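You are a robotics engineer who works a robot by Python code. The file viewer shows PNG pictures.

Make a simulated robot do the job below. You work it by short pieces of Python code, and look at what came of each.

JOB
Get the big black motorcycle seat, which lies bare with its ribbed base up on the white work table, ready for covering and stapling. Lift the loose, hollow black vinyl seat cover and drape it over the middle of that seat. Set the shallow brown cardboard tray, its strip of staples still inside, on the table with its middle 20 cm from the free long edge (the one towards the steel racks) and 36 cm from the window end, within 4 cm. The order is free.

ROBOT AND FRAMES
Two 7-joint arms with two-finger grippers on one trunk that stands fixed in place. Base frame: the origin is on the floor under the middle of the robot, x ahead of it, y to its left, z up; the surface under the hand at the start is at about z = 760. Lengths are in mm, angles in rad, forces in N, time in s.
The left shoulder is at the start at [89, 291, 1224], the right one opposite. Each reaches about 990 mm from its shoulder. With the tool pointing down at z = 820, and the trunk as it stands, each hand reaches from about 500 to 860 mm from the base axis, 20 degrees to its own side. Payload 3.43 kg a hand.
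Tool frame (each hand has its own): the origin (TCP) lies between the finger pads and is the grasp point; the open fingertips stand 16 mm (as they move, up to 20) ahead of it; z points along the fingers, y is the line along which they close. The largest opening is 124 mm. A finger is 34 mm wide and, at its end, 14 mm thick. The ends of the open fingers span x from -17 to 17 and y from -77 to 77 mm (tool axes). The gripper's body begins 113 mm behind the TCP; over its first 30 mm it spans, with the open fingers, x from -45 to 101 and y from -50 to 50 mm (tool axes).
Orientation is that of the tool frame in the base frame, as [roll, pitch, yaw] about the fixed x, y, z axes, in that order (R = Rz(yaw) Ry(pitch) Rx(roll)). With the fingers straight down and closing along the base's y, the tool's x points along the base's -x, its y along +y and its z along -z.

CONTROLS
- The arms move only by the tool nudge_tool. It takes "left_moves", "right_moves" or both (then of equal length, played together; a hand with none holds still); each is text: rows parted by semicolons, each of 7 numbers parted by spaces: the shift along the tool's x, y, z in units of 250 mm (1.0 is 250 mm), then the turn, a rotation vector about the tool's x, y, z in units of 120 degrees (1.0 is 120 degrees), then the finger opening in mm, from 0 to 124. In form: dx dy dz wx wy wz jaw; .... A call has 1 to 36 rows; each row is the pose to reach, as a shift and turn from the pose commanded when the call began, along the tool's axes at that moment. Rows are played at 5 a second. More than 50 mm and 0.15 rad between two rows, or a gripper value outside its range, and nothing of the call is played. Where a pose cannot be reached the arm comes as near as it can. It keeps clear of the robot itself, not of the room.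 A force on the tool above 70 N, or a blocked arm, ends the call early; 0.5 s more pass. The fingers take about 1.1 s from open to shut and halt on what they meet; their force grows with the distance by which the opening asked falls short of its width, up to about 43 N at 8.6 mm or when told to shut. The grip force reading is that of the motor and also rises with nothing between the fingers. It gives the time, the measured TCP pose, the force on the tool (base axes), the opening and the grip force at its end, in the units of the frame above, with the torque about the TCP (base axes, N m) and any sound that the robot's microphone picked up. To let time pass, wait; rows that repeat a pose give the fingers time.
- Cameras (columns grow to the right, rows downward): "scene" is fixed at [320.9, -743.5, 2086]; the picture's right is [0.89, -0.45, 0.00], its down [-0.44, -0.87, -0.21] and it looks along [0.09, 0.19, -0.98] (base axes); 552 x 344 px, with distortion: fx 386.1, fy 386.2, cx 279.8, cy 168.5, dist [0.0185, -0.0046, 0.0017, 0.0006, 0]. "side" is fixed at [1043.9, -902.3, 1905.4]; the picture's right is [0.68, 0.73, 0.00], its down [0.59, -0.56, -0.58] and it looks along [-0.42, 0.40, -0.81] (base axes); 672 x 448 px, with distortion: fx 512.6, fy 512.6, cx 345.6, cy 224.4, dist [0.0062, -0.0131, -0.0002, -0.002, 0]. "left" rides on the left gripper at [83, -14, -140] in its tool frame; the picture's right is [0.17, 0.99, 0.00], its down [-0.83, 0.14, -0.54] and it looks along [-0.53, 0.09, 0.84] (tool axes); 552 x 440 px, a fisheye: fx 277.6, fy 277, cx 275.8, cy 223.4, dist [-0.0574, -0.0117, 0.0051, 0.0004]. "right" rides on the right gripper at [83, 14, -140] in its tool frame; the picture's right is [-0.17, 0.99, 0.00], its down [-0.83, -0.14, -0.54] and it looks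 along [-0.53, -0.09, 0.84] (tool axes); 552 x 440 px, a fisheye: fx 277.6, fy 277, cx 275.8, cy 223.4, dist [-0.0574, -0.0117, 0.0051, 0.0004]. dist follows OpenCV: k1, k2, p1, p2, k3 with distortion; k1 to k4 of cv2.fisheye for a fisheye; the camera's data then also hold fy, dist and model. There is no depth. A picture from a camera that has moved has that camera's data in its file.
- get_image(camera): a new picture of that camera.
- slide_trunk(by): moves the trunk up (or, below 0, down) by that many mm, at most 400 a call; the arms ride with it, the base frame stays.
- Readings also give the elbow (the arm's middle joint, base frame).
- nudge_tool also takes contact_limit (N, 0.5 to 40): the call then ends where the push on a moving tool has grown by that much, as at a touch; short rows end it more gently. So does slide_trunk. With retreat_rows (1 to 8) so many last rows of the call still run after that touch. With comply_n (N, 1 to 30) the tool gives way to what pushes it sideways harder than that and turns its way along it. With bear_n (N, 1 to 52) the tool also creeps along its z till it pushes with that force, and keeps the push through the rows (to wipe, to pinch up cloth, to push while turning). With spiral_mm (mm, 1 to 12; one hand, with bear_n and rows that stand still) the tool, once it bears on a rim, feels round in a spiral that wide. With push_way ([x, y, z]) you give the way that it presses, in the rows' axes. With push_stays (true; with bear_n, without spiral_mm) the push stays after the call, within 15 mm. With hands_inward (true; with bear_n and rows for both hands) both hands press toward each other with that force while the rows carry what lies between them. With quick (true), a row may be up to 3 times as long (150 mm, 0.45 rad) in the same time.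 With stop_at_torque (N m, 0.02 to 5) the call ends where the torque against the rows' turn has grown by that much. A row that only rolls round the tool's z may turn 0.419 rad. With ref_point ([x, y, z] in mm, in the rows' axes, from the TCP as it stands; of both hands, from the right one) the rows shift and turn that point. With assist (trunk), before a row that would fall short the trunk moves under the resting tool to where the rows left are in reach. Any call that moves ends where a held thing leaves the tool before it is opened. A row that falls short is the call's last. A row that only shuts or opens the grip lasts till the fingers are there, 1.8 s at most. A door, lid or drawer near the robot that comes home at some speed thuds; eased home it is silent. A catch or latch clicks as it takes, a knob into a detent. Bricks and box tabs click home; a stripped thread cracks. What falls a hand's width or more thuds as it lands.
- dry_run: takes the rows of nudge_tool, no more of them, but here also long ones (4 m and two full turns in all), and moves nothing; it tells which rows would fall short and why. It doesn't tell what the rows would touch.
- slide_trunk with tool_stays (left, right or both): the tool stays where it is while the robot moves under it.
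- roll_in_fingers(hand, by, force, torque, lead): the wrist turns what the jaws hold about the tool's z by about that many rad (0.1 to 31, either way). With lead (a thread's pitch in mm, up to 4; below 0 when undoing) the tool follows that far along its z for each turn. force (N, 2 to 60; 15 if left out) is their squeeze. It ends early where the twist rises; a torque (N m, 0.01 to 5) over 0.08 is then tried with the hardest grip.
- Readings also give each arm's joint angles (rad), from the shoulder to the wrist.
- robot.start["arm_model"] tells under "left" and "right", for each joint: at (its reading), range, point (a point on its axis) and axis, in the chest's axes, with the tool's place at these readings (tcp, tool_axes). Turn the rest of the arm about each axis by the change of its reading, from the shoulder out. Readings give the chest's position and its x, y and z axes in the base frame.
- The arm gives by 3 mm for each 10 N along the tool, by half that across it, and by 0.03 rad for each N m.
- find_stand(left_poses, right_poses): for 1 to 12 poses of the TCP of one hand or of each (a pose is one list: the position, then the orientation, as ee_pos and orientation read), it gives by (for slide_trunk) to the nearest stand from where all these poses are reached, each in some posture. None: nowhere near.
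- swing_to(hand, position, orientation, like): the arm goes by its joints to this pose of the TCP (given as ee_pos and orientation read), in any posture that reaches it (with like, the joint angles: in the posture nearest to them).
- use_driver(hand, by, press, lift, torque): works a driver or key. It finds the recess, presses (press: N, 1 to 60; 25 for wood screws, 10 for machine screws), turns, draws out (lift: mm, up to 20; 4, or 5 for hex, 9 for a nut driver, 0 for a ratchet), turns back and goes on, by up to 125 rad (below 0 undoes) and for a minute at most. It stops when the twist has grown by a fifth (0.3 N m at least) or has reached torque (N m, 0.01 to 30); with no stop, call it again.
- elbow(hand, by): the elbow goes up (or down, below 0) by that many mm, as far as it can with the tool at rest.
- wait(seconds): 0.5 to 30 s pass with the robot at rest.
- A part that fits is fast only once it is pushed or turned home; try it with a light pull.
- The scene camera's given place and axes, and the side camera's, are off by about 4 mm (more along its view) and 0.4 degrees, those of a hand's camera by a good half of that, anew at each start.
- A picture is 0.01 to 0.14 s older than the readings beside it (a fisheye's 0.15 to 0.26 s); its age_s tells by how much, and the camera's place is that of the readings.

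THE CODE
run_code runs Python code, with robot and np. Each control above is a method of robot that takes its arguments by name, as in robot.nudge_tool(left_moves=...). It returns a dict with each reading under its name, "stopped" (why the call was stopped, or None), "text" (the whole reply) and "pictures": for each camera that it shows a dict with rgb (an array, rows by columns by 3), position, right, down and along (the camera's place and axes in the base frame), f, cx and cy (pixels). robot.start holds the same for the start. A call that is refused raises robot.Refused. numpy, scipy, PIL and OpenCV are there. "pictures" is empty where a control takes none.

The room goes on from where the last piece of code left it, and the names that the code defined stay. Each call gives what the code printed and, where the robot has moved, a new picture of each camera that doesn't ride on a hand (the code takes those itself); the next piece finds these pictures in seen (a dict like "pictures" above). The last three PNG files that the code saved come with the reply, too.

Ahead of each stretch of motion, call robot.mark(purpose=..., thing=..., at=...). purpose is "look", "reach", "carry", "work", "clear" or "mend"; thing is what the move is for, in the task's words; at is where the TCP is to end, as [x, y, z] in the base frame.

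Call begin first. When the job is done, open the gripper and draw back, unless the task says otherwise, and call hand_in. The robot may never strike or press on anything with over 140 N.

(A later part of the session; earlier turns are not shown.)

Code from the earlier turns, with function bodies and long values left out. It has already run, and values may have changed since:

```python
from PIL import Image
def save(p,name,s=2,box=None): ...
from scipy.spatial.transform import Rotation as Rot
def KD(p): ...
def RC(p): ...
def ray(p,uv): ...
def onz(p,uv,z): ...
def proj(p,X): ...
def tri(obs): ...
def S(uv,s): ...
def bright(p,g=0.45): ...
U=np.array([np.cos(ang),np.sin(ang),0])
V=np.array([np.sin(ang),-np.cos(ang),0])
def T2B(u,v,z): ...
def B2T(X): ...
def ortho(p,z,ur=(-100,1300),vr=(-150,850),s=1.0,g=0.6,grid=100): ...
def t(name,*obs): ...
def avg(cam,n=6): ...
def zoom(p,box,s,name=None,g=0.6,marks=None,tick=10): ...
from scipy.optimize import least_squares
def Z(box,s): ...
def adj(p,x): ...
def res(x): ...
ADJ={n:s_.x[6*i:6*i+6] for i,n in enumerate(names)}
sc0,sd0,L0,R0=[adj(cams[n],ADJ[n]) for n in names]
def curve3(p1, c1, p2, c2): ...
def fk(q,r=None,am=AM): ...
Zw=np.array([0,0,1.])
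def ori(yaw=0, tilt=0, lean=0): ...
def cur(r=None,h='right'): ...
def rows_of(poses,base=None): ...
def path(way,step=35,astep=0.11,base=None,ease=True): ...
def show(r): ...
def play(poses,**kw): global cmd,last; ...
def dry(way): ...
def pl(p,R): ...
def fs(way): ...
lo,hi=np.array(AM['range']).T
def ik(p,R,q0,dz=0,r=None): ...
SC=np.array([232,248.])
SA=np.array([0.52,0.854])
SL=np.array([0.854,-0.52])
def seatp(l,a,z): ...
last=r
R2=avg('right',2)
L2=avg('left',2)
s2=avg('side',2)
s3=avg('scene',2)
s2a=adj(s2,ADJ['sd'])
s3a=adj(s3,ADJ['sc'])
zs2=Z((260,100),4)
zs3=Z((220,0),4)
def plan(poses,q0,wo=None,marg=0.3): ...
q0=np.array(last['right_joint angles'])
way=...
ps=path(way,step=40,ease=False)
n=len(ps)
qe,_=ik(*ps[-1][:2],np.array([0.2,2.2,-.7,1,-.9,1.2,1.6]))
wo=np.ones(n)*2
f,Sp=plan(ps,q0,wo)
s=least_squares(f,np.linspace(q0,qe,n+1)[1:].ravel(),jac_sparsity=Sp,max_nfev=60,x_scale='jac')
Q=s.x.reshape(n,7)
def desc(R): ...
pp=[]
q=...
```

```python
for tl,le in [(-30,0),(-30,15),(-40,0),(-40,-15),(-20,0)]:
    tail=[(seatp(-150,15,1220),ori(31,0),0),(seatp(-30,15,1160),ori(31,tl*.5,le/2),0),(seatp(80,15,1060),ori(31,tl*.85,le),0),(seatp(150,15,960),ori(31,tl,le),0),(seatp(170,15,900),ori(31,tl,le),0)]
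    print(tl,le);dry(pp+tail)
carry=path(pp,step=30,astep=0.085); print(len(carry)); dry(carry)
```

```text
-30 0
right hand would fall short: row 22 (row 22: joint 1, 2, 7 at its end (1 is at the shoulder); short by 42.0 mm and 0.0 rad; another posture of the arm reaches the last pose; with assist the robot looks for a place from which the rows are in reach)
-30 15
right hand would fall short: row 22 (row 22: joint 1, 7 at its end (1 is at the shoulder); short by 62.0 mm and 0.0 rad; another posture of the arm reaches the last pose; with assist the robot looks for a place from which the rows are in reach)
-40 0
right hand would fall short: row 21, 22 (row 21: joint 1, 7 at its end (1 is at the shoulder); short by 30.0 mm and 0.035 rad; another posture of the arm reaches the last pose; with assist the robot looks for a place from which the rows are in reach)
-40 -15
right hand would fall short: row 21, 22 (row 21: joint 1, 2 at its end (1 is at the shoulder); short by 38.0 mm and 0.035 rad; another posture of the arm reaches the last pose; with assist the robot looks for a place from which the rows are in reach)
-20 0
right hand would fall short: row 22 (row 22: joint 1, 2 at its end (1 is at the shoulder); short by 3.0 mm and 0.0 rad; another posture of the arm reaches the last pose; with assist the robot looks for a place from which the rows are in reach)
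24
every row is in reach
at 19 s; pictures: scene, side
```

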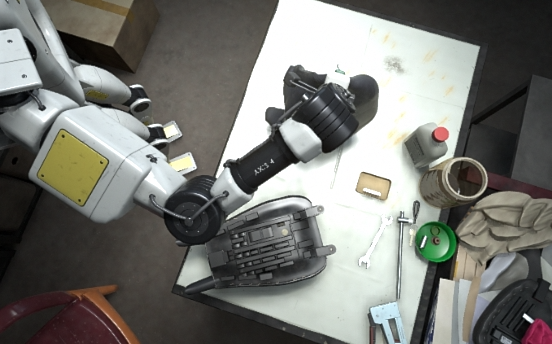

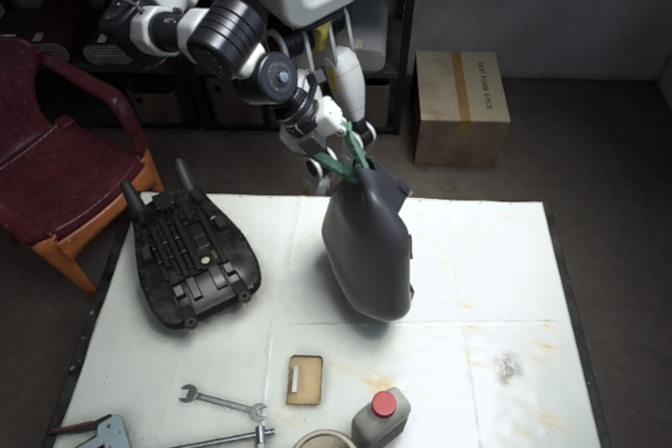

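```python
r=play(carry)
def look(n=1,b1=(60,20,360,360),b2=(120,130,380,344)):
    global Rn,Ln,sdn,scn
    Rn=avg('right',n); Ln=avg('left',n); sdn=adj(avg('side',n),ADJ['sd']); scn=adj(avg('scene',n),ADJ['sc'])
    save(np.hstack([bright(Ln,.6),bright(Rn,.6)]),'a.png',1.6)
    zoom(sdn,b1,3.5,'b.png'); zoom(scn,b2,4,'c.png')
look()
```

```text
t 24.3 stopped None pos [ 259.3 -869.2 1314.9] T [ 104.5   340.82 1314.9 ] F [1.3, 0.3, -1.3] Tq [0.01, 0.01, -0.04] w 1.8 g 43.2 q [-0.206, 2.227, -0.689, 0.92, -0.904, 1.299, 1.487] elb [114.4, -607.2, 1631.2]
at 25 s; pictures: scene, side, a.png, b.png, c.png
```

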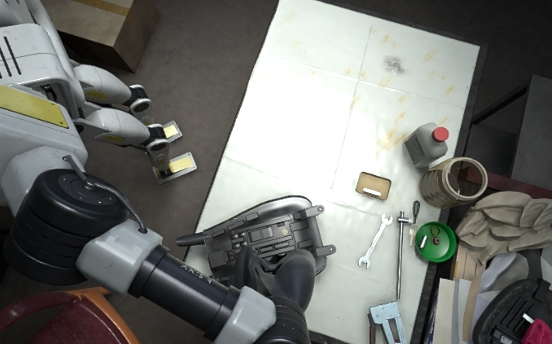

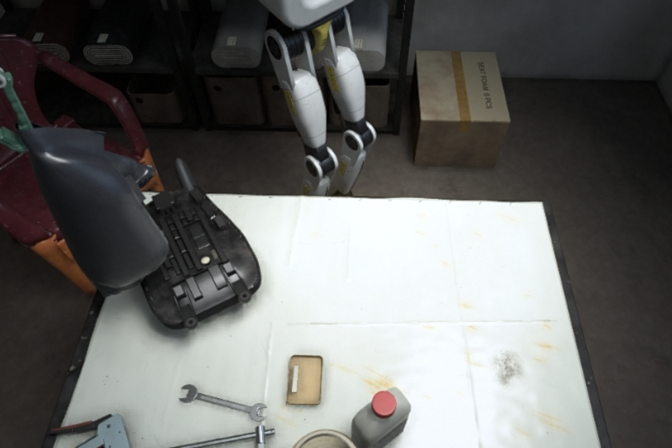

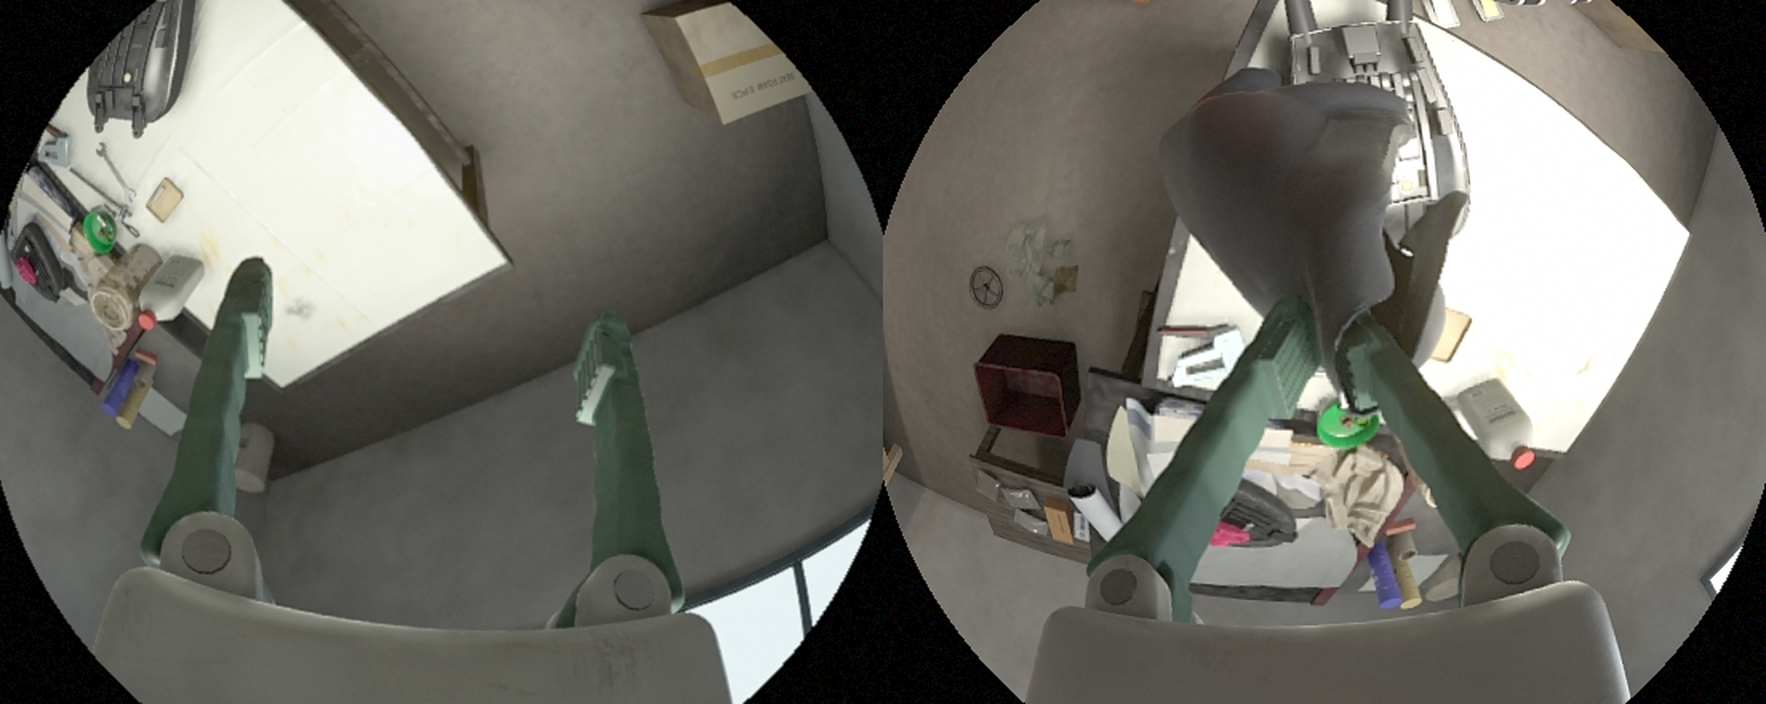

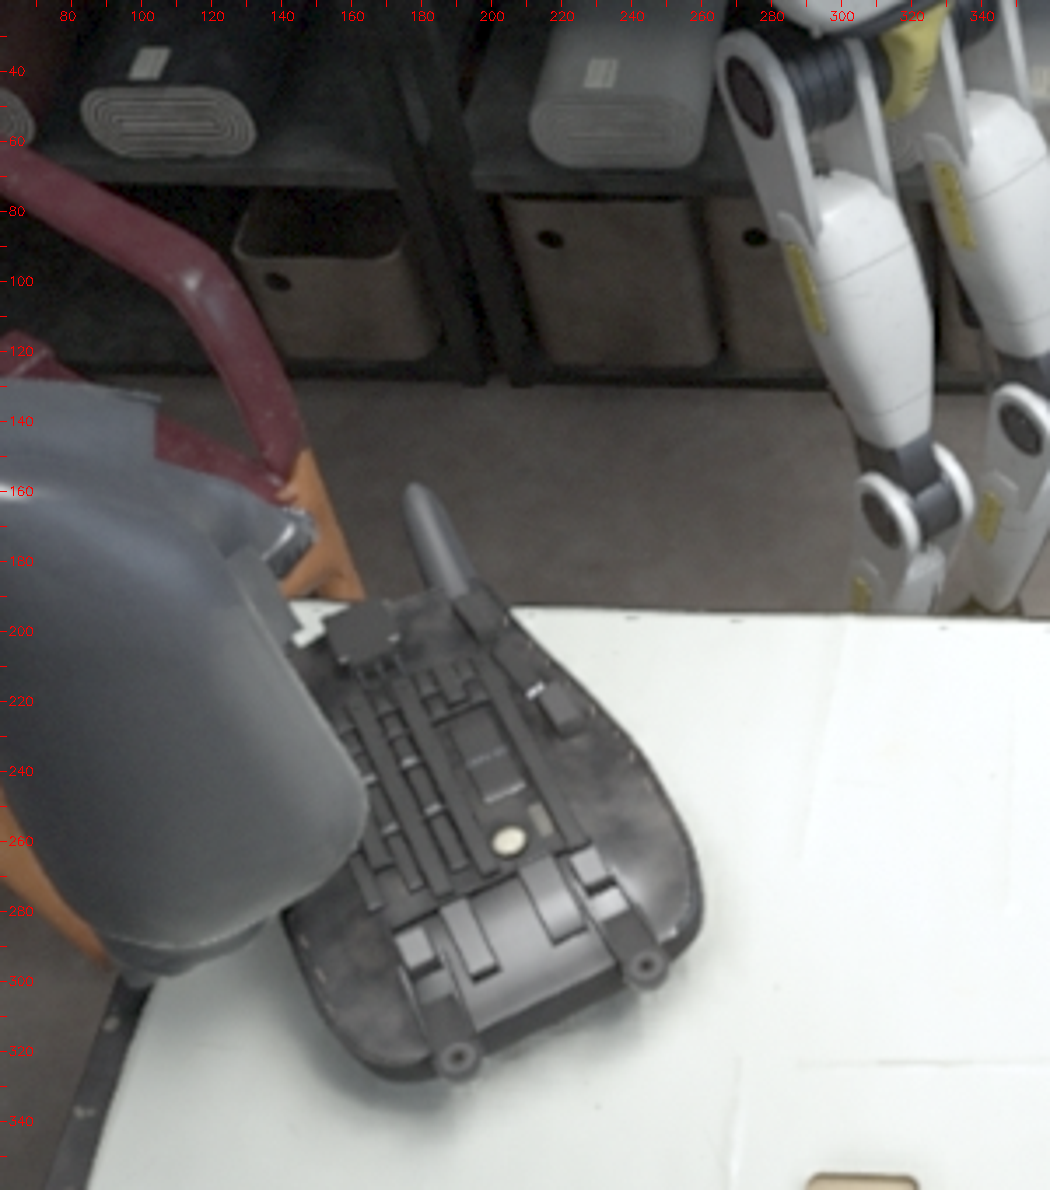

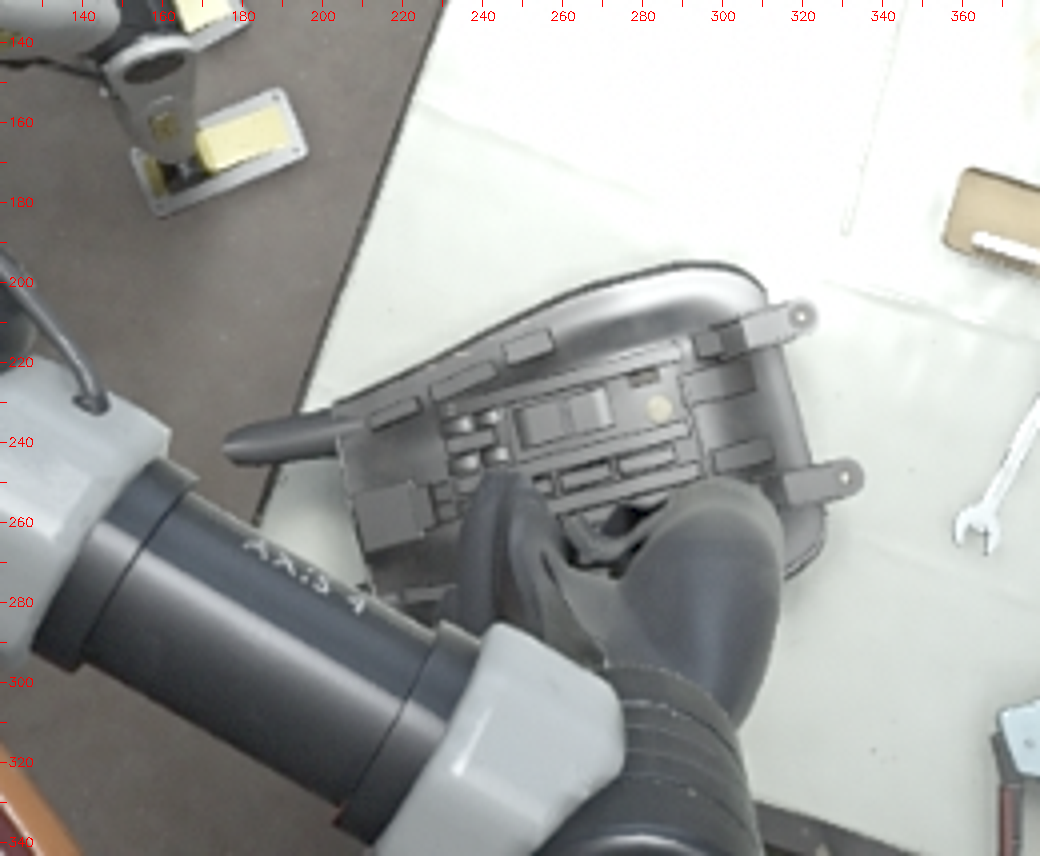

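```python
import time
ims=[];ims2=[]
for i in range(4):
    a=robot.get_image(camera='side'); b=robot.get_image(camera='scene')
    ims.append(zoom(a['pictures']['side'],(0,90,220,330),2)); ims2.append(zoom(b['pictures']['scene'],(190,200,337,344),3)[:,:440]); print(a['text'][:30])
    time.sleep(0.25)
look(1,b1=(0,60,280,350))
Image.fromarray(np.vstack([np.hstack(ims),np.hstack(ims2)])).save('c.png')
zoom(Rn,(120,0,420,300),4,'a.png',g=.45);
```

```text
taken
taken
taken
taken
at 29 s; pictures: b.png, c.png, a.png
```

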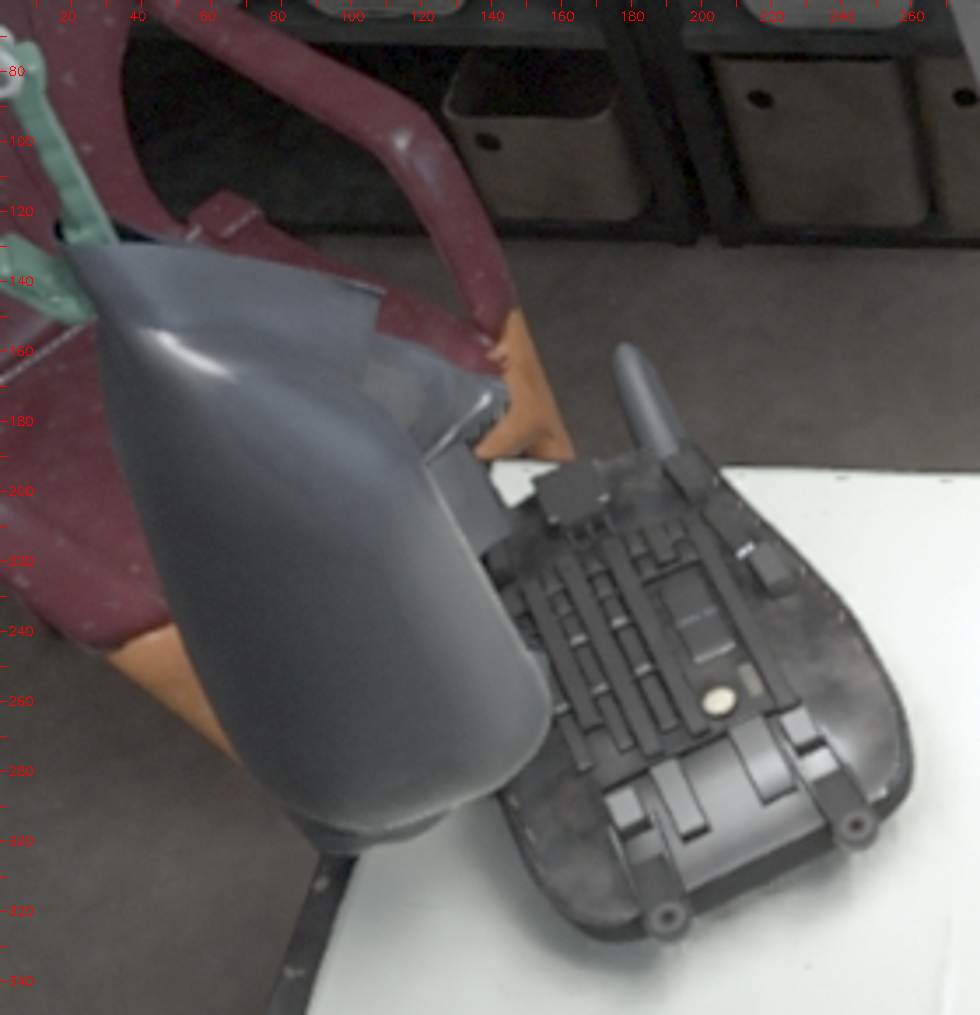

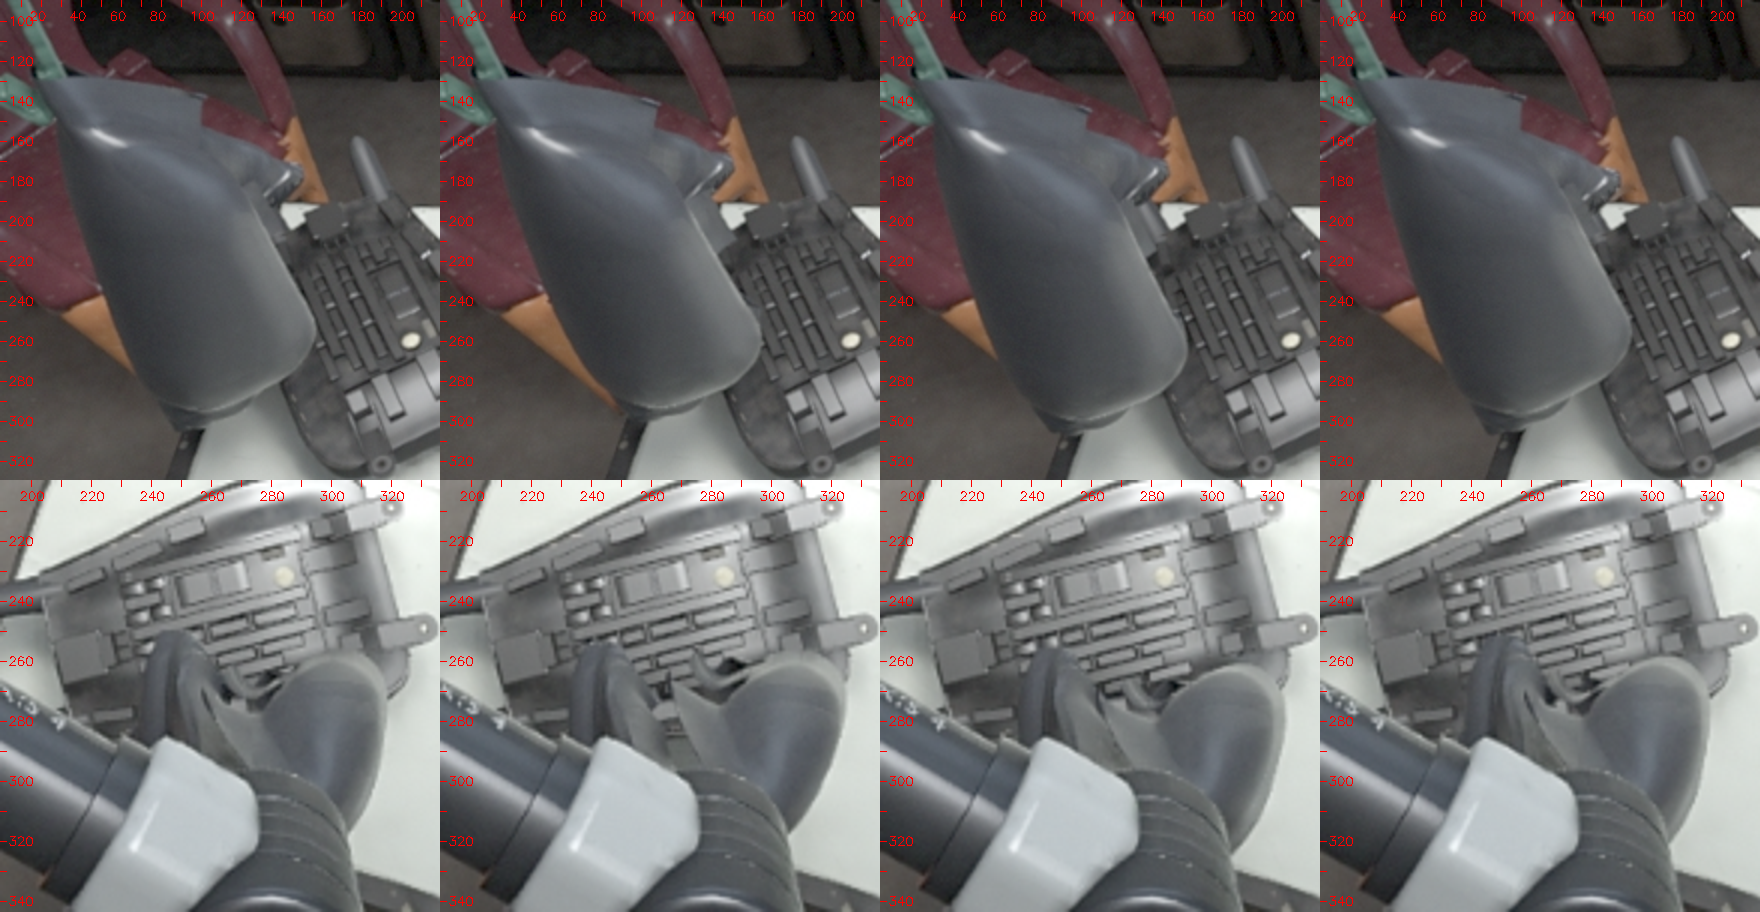

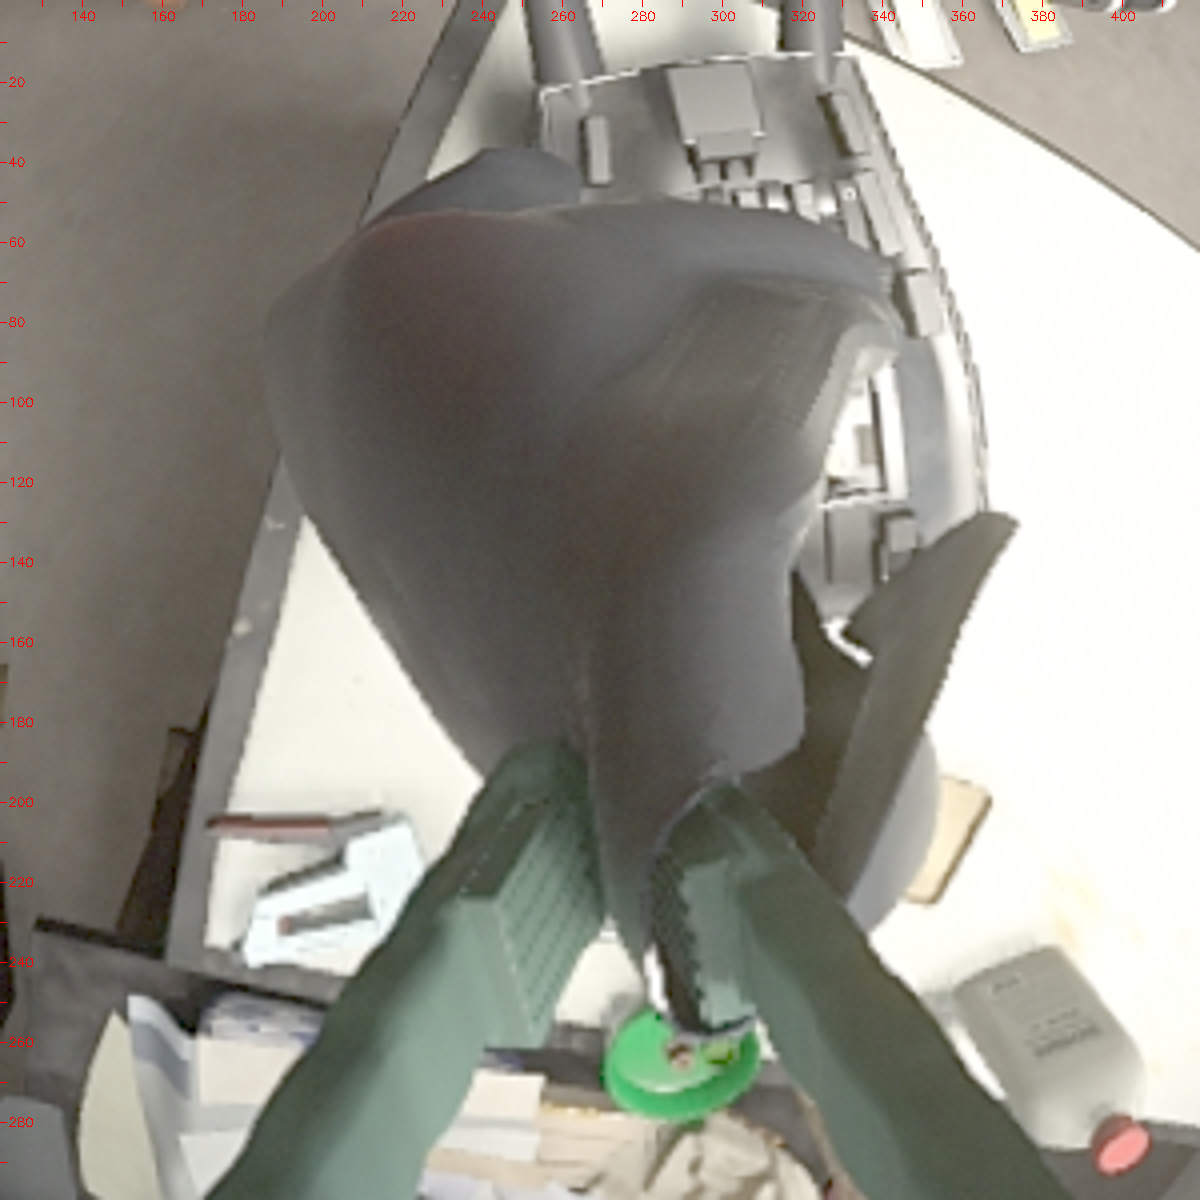

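```python
def B2S(X):
    q=B2T(X); d=q[...,:2]-SC; return np.stack([d@SL,d@SA,q[...,2]],-1)
def ts(name,*obs):
    X,e=tri([(p,np.array(uv,float)) for p,uv in obs]); print(name,B2S(X).round(),e)
zr=Z((120,0),4); zd=Z((0,60),3.5)
ts('upper tail corner',(Rn,zr(1018,520)),(sdn,zd(385,293)))
ts('upper ear',(Rn,zr(895,320)),(sdn,zd(508,395)))
for nm,uv in [('bottom',zd(330,853)),('tail low',zd(548,710)),('tail low2',zd(360,830))]:
    print(nm,[B2S(onz(sdn,uv,z)).round().tolist() for z in (840,880,920,960,1000,1040)])
print('low ear',[B2S(onz(Rn,zr(510,150),z)).round().tolist() for z in (840,880,920,960)])
print('spine',[B2S(onz(Rn,zr(265,330),z)).round().tolist() for z in (1000,1100,1200)])
# seat rim
rim_sc=[S(a,3) for a in [(610,695),(700,655),(790,605),(870,588),(925,600),(975,800),(930,838),(850,855),(750,858),(645,862)]]
print(B2S(onz(sc0,np.array(rim_sc),840)).round())
print(B2S(T2B(np.array([386,278,156,27.]),np.array([379,447,-10,66.]),860)).round())
zoom(scn,(170,180,350,344),5,'c.png');
```

```text
upper tail corner [ -51.   -2. 1234.] [array([ 0.9, -0.4]), array([-0.3,  0.4])]
upper ear [ -20.  -38. 1101.] [array([ 1.3, -0.5]), array([-0.6,  0.7])]
bottom [[-242.0, 28.0, 840.0], [-233.0, 56.0, 880.0], [-224.0, 84.0, 920.0], [-215.0, 113.0, 960.0], [-206.0, 141.0, 1000.0], [-197.0, 169.0, 1040.0]]
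tail low [[-85.0, -9.0, 840.0], [-81.0, 21.0, 880.0], [-78.0, 51.0, 920.0], [-75.0, 80.0, 960.0], [-72.0, 110.0, 1000.0], [-69.0, 140.0, 1040.0]]
tail low2 [[-221.0, 20.0, 840.0], [-212.0, 49.0, 880.0], [-204.0, 78.0, 920.0], [-196.0, 106.0, 960.0], [-188.0, 135.0, 1000.0], [-180.0, 163.0, 1040.0]]
low ear [[-114.0, -143.0, 840.0], [-117.0, -139.0, 880.0], [-121.0, -134.0, 920.0], [-124.0, -130.0, 960.0]]
spine [[-237.0, -73.0, 1000.0], [-222.0, -73.0, 1100.0], [-206.0, -74.0, 1200.0]]
[[  82. -186.  840.]
 [ 101.  -85.  840.]
 [ 131.   21.  840.]
 [ 129.  109.  840.]
 [ 103.  163.  840.]
 [-111.  163.  840.]
 [-137.  108.  840.]
 [-135.   24.  840.]
 [-114.  -77.  840.]
 [ -93. -183.  840.]]
[[  63.  192.  860.]
 [ -64.  194.  860.]
 [  69. -260.  860.]
 [ -80. -262.  860.]]
at 29 s; pictures: c.png
```

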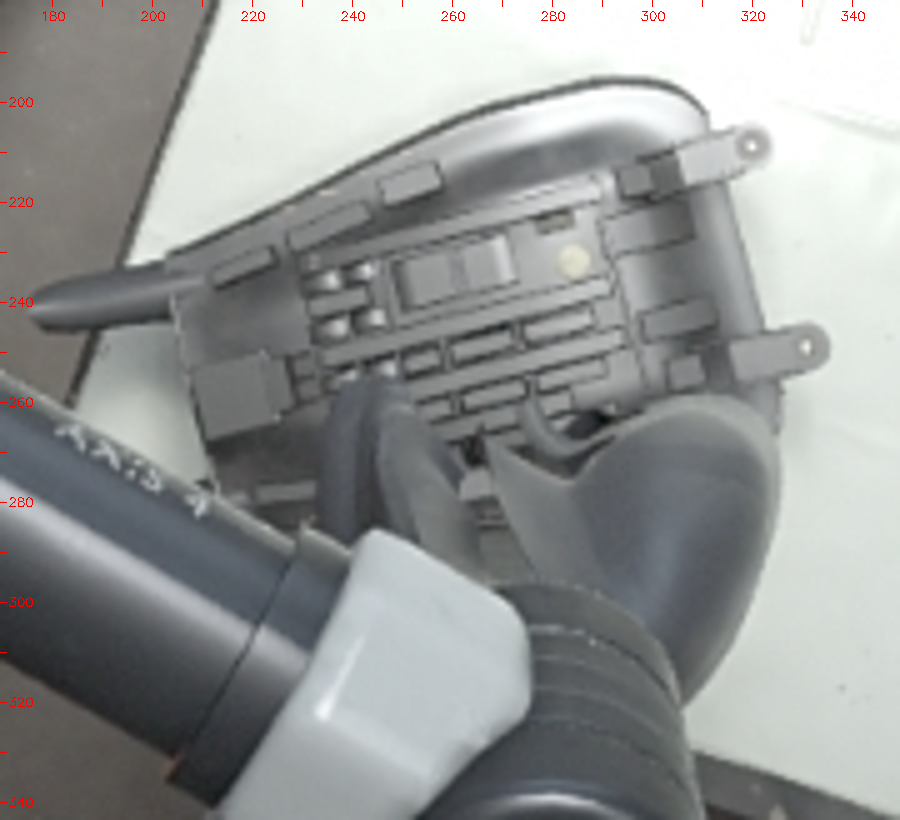

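```python
ps=path([(seatp(-135,15,1220),ori(31,12),0),(seatp(-125,15,1130),ori(31,12),0)],step=25); dry(ps)
r=play(ps); look(1,b1=(0,100,290,390),b2=(150,160,370,344))
```

```text
every row is in reach
t 33.2 stopped None pos [ 265.9 -837.6 1131. ] T [ 131.45  323.04 1131.  ] F [0.5, -1.0, 0.7] Tq [0.01, 0.04, -0.04] w 1.8 g 43.2 q [-0.225, 1.953, -0.475, 1.087, -0.873, 0.913, 1.59] elb [90.9, -654.8, 1544.0]
at 33 s; pictures: scene, side, a.png, b.png, c.png
```

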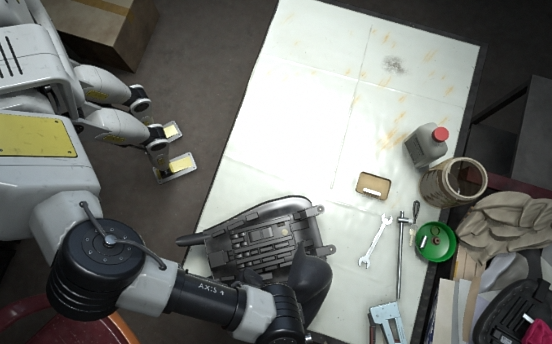

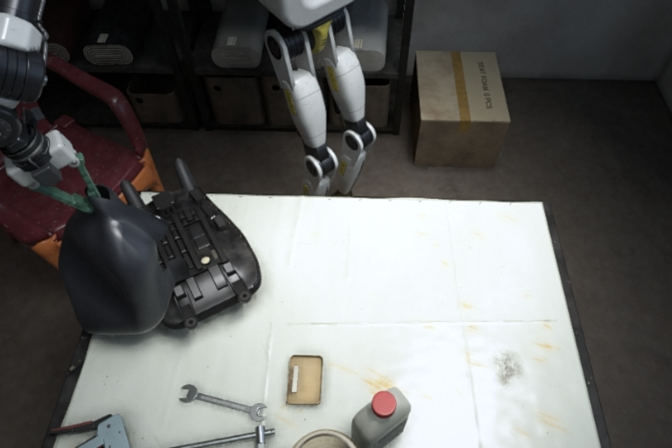

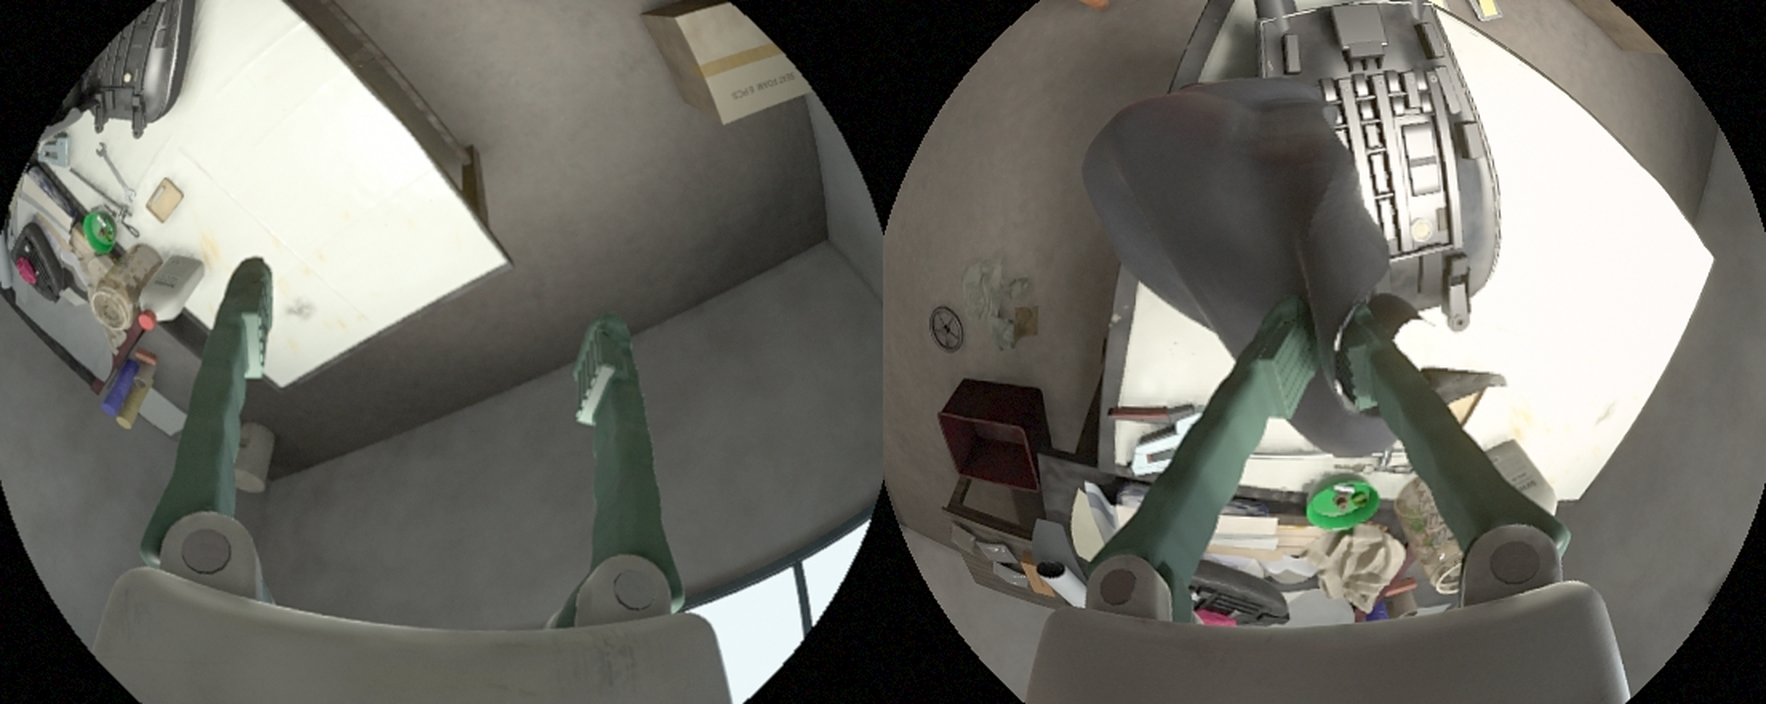

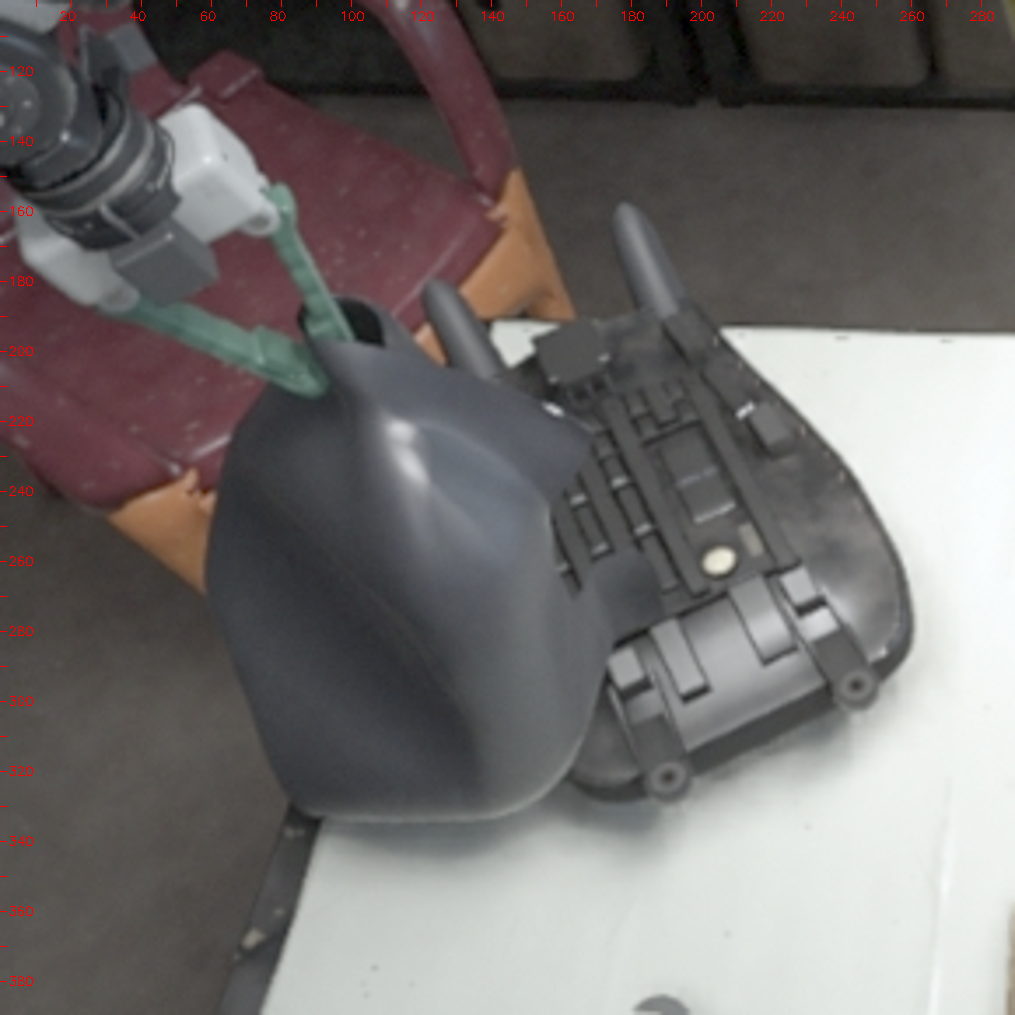

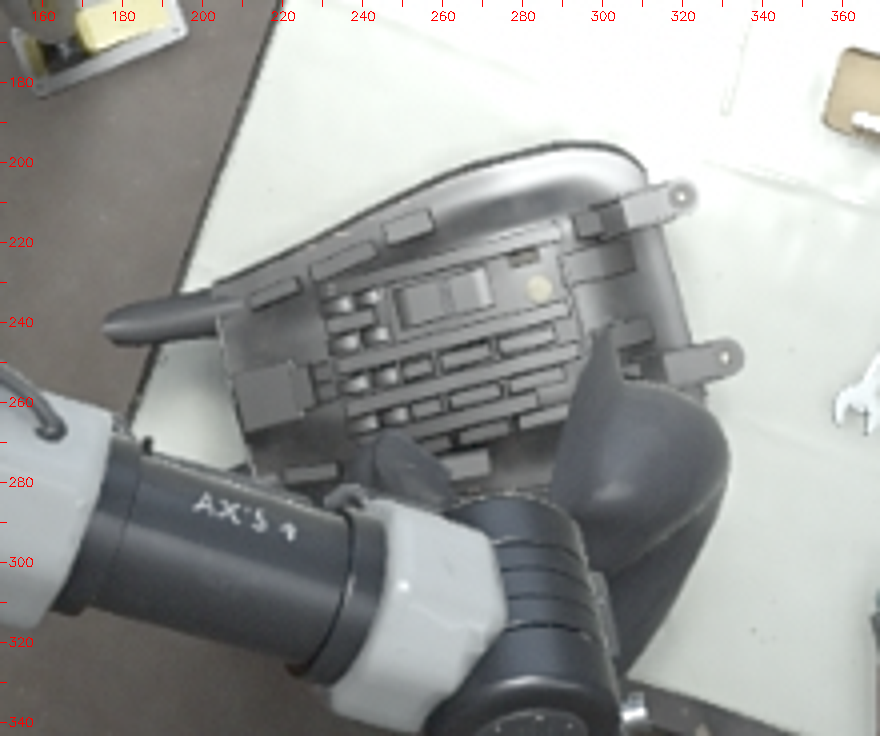

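```python
ps=path([(seatp(-110,15,1085),ori(31,5),0),(seatp(-70,15,1045),ori(31,-8),0)],step=22); dry(ps)
r=play(ps); look(1,b1=(0,100,290,390),b2=(150,160,370,344))
```

```text
every row is in reach
t 35.7 stopped None pos [ 278.9 -782.5 1045.8] T [ 179.5   293.11 1045.8 ] F [0.4, 0.3, -0.3] Tq [0.03, 0.01, 0.02] w 1.8 g 43.0 q [-0.195, 1.913, -0.401, 1.564, -0.843, 0.195, 1.93] elb [79.8, -657.0, 1533.6]
at 36 s; pictures: scene, side, a.png, b.png, c.png
```

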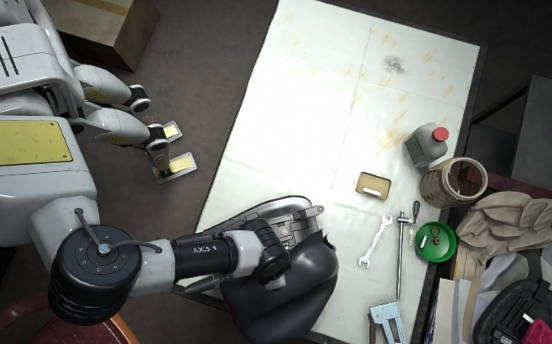

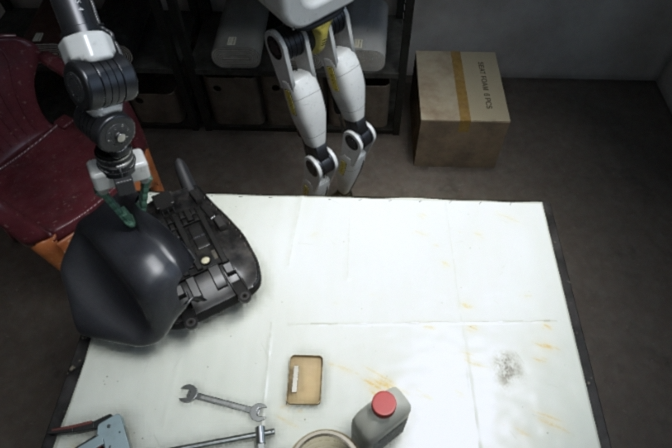

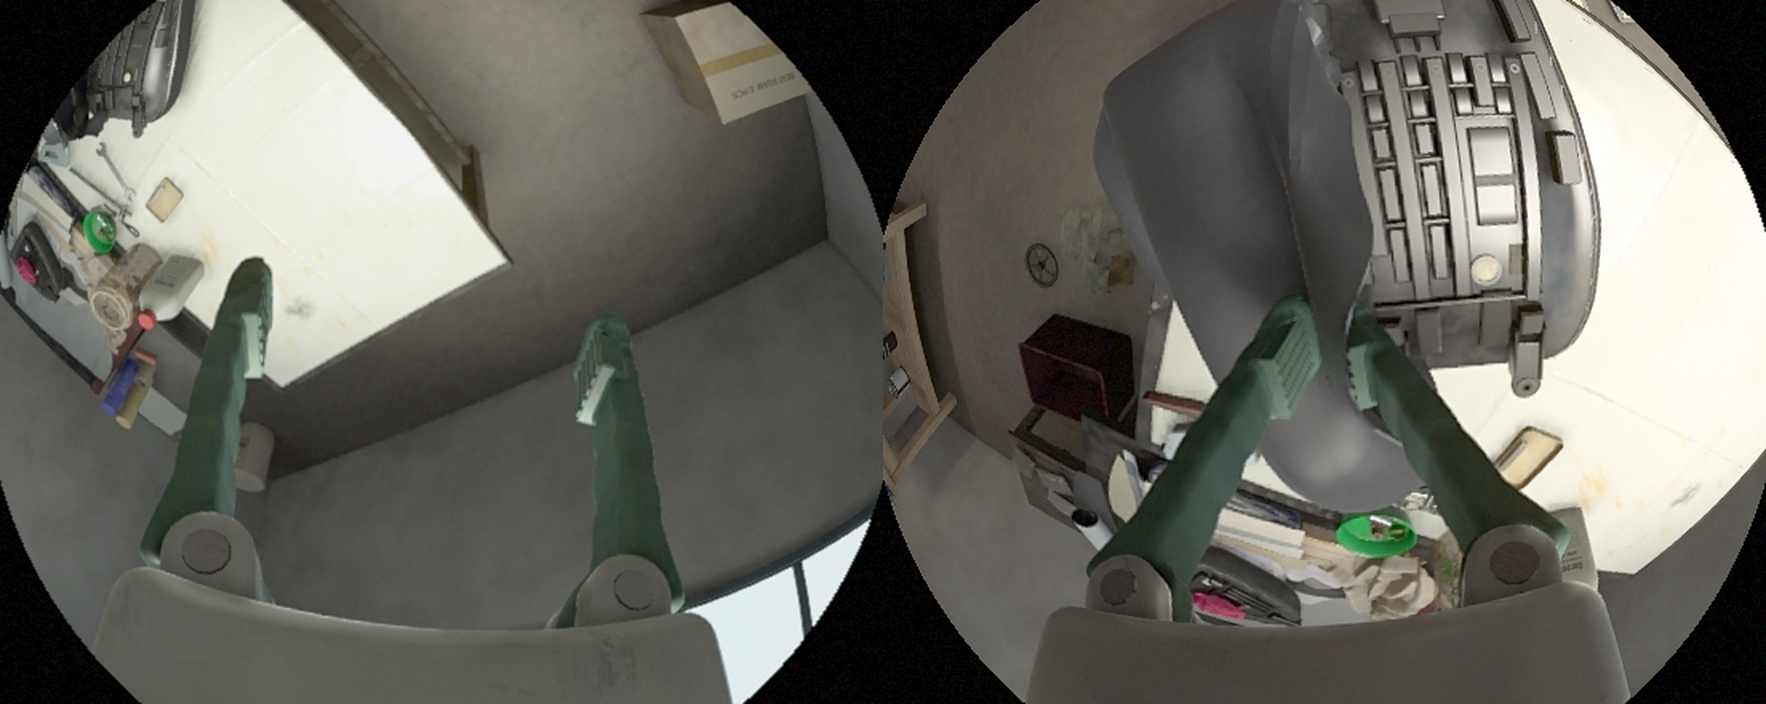

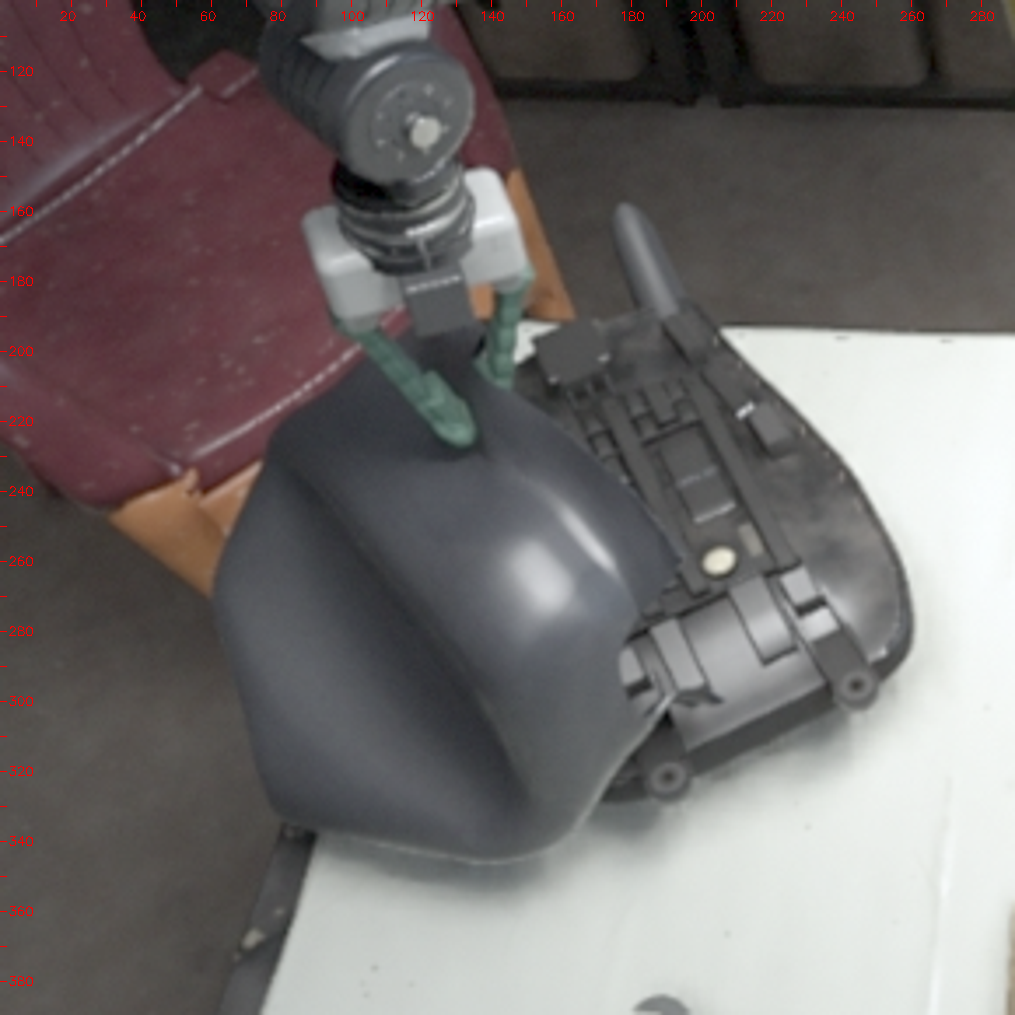

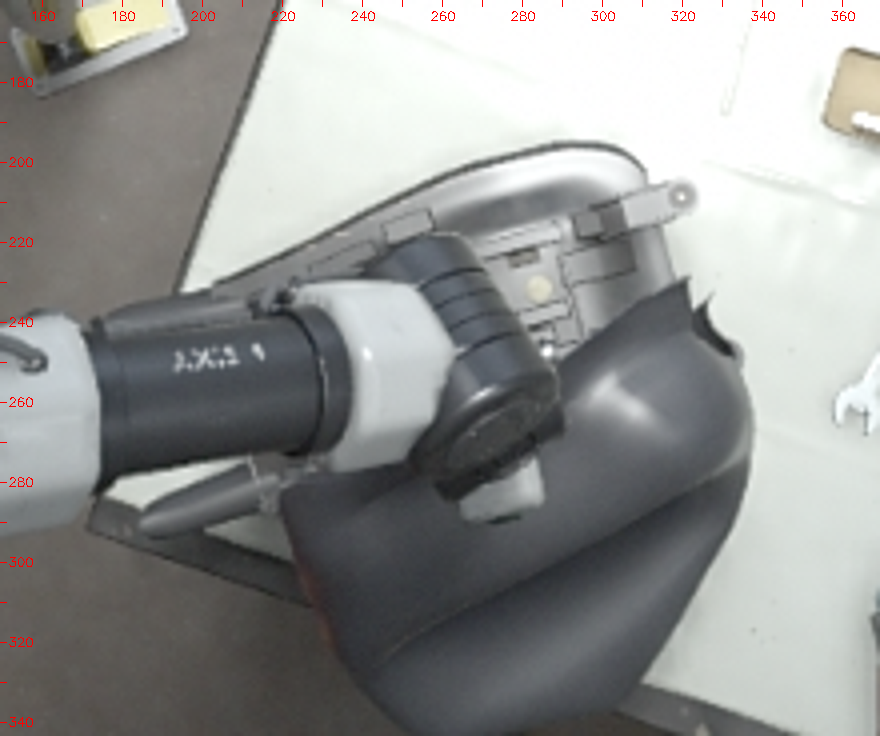

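```python
ps=path([(seatp(-5,15,1020),ori(31,-20),0),(seatp(65,15,985),ori(31,-30),0)],step=22); dry(ps)
r=play(ps); look(1,b1=(30,100,320,390),b2=(150,160,370,344))
```

```text
every row is in reach
t 38.2 stopped None pos [ 314.3 -652.9  985.2] T [295.94 226.09 985.2 ] F [-0.1, -1.2, -1.3] Tq [0.06, 0.03, -0.03] w 1.8 g 42.7 q [-0.991, 2.231, 0.227, 1.876, -1.0, -0.265, 2.665] elb [249.4, -592.0, 1507.7]
at 38 s; pictures: scene, side, a.png, b.png, c.png
```

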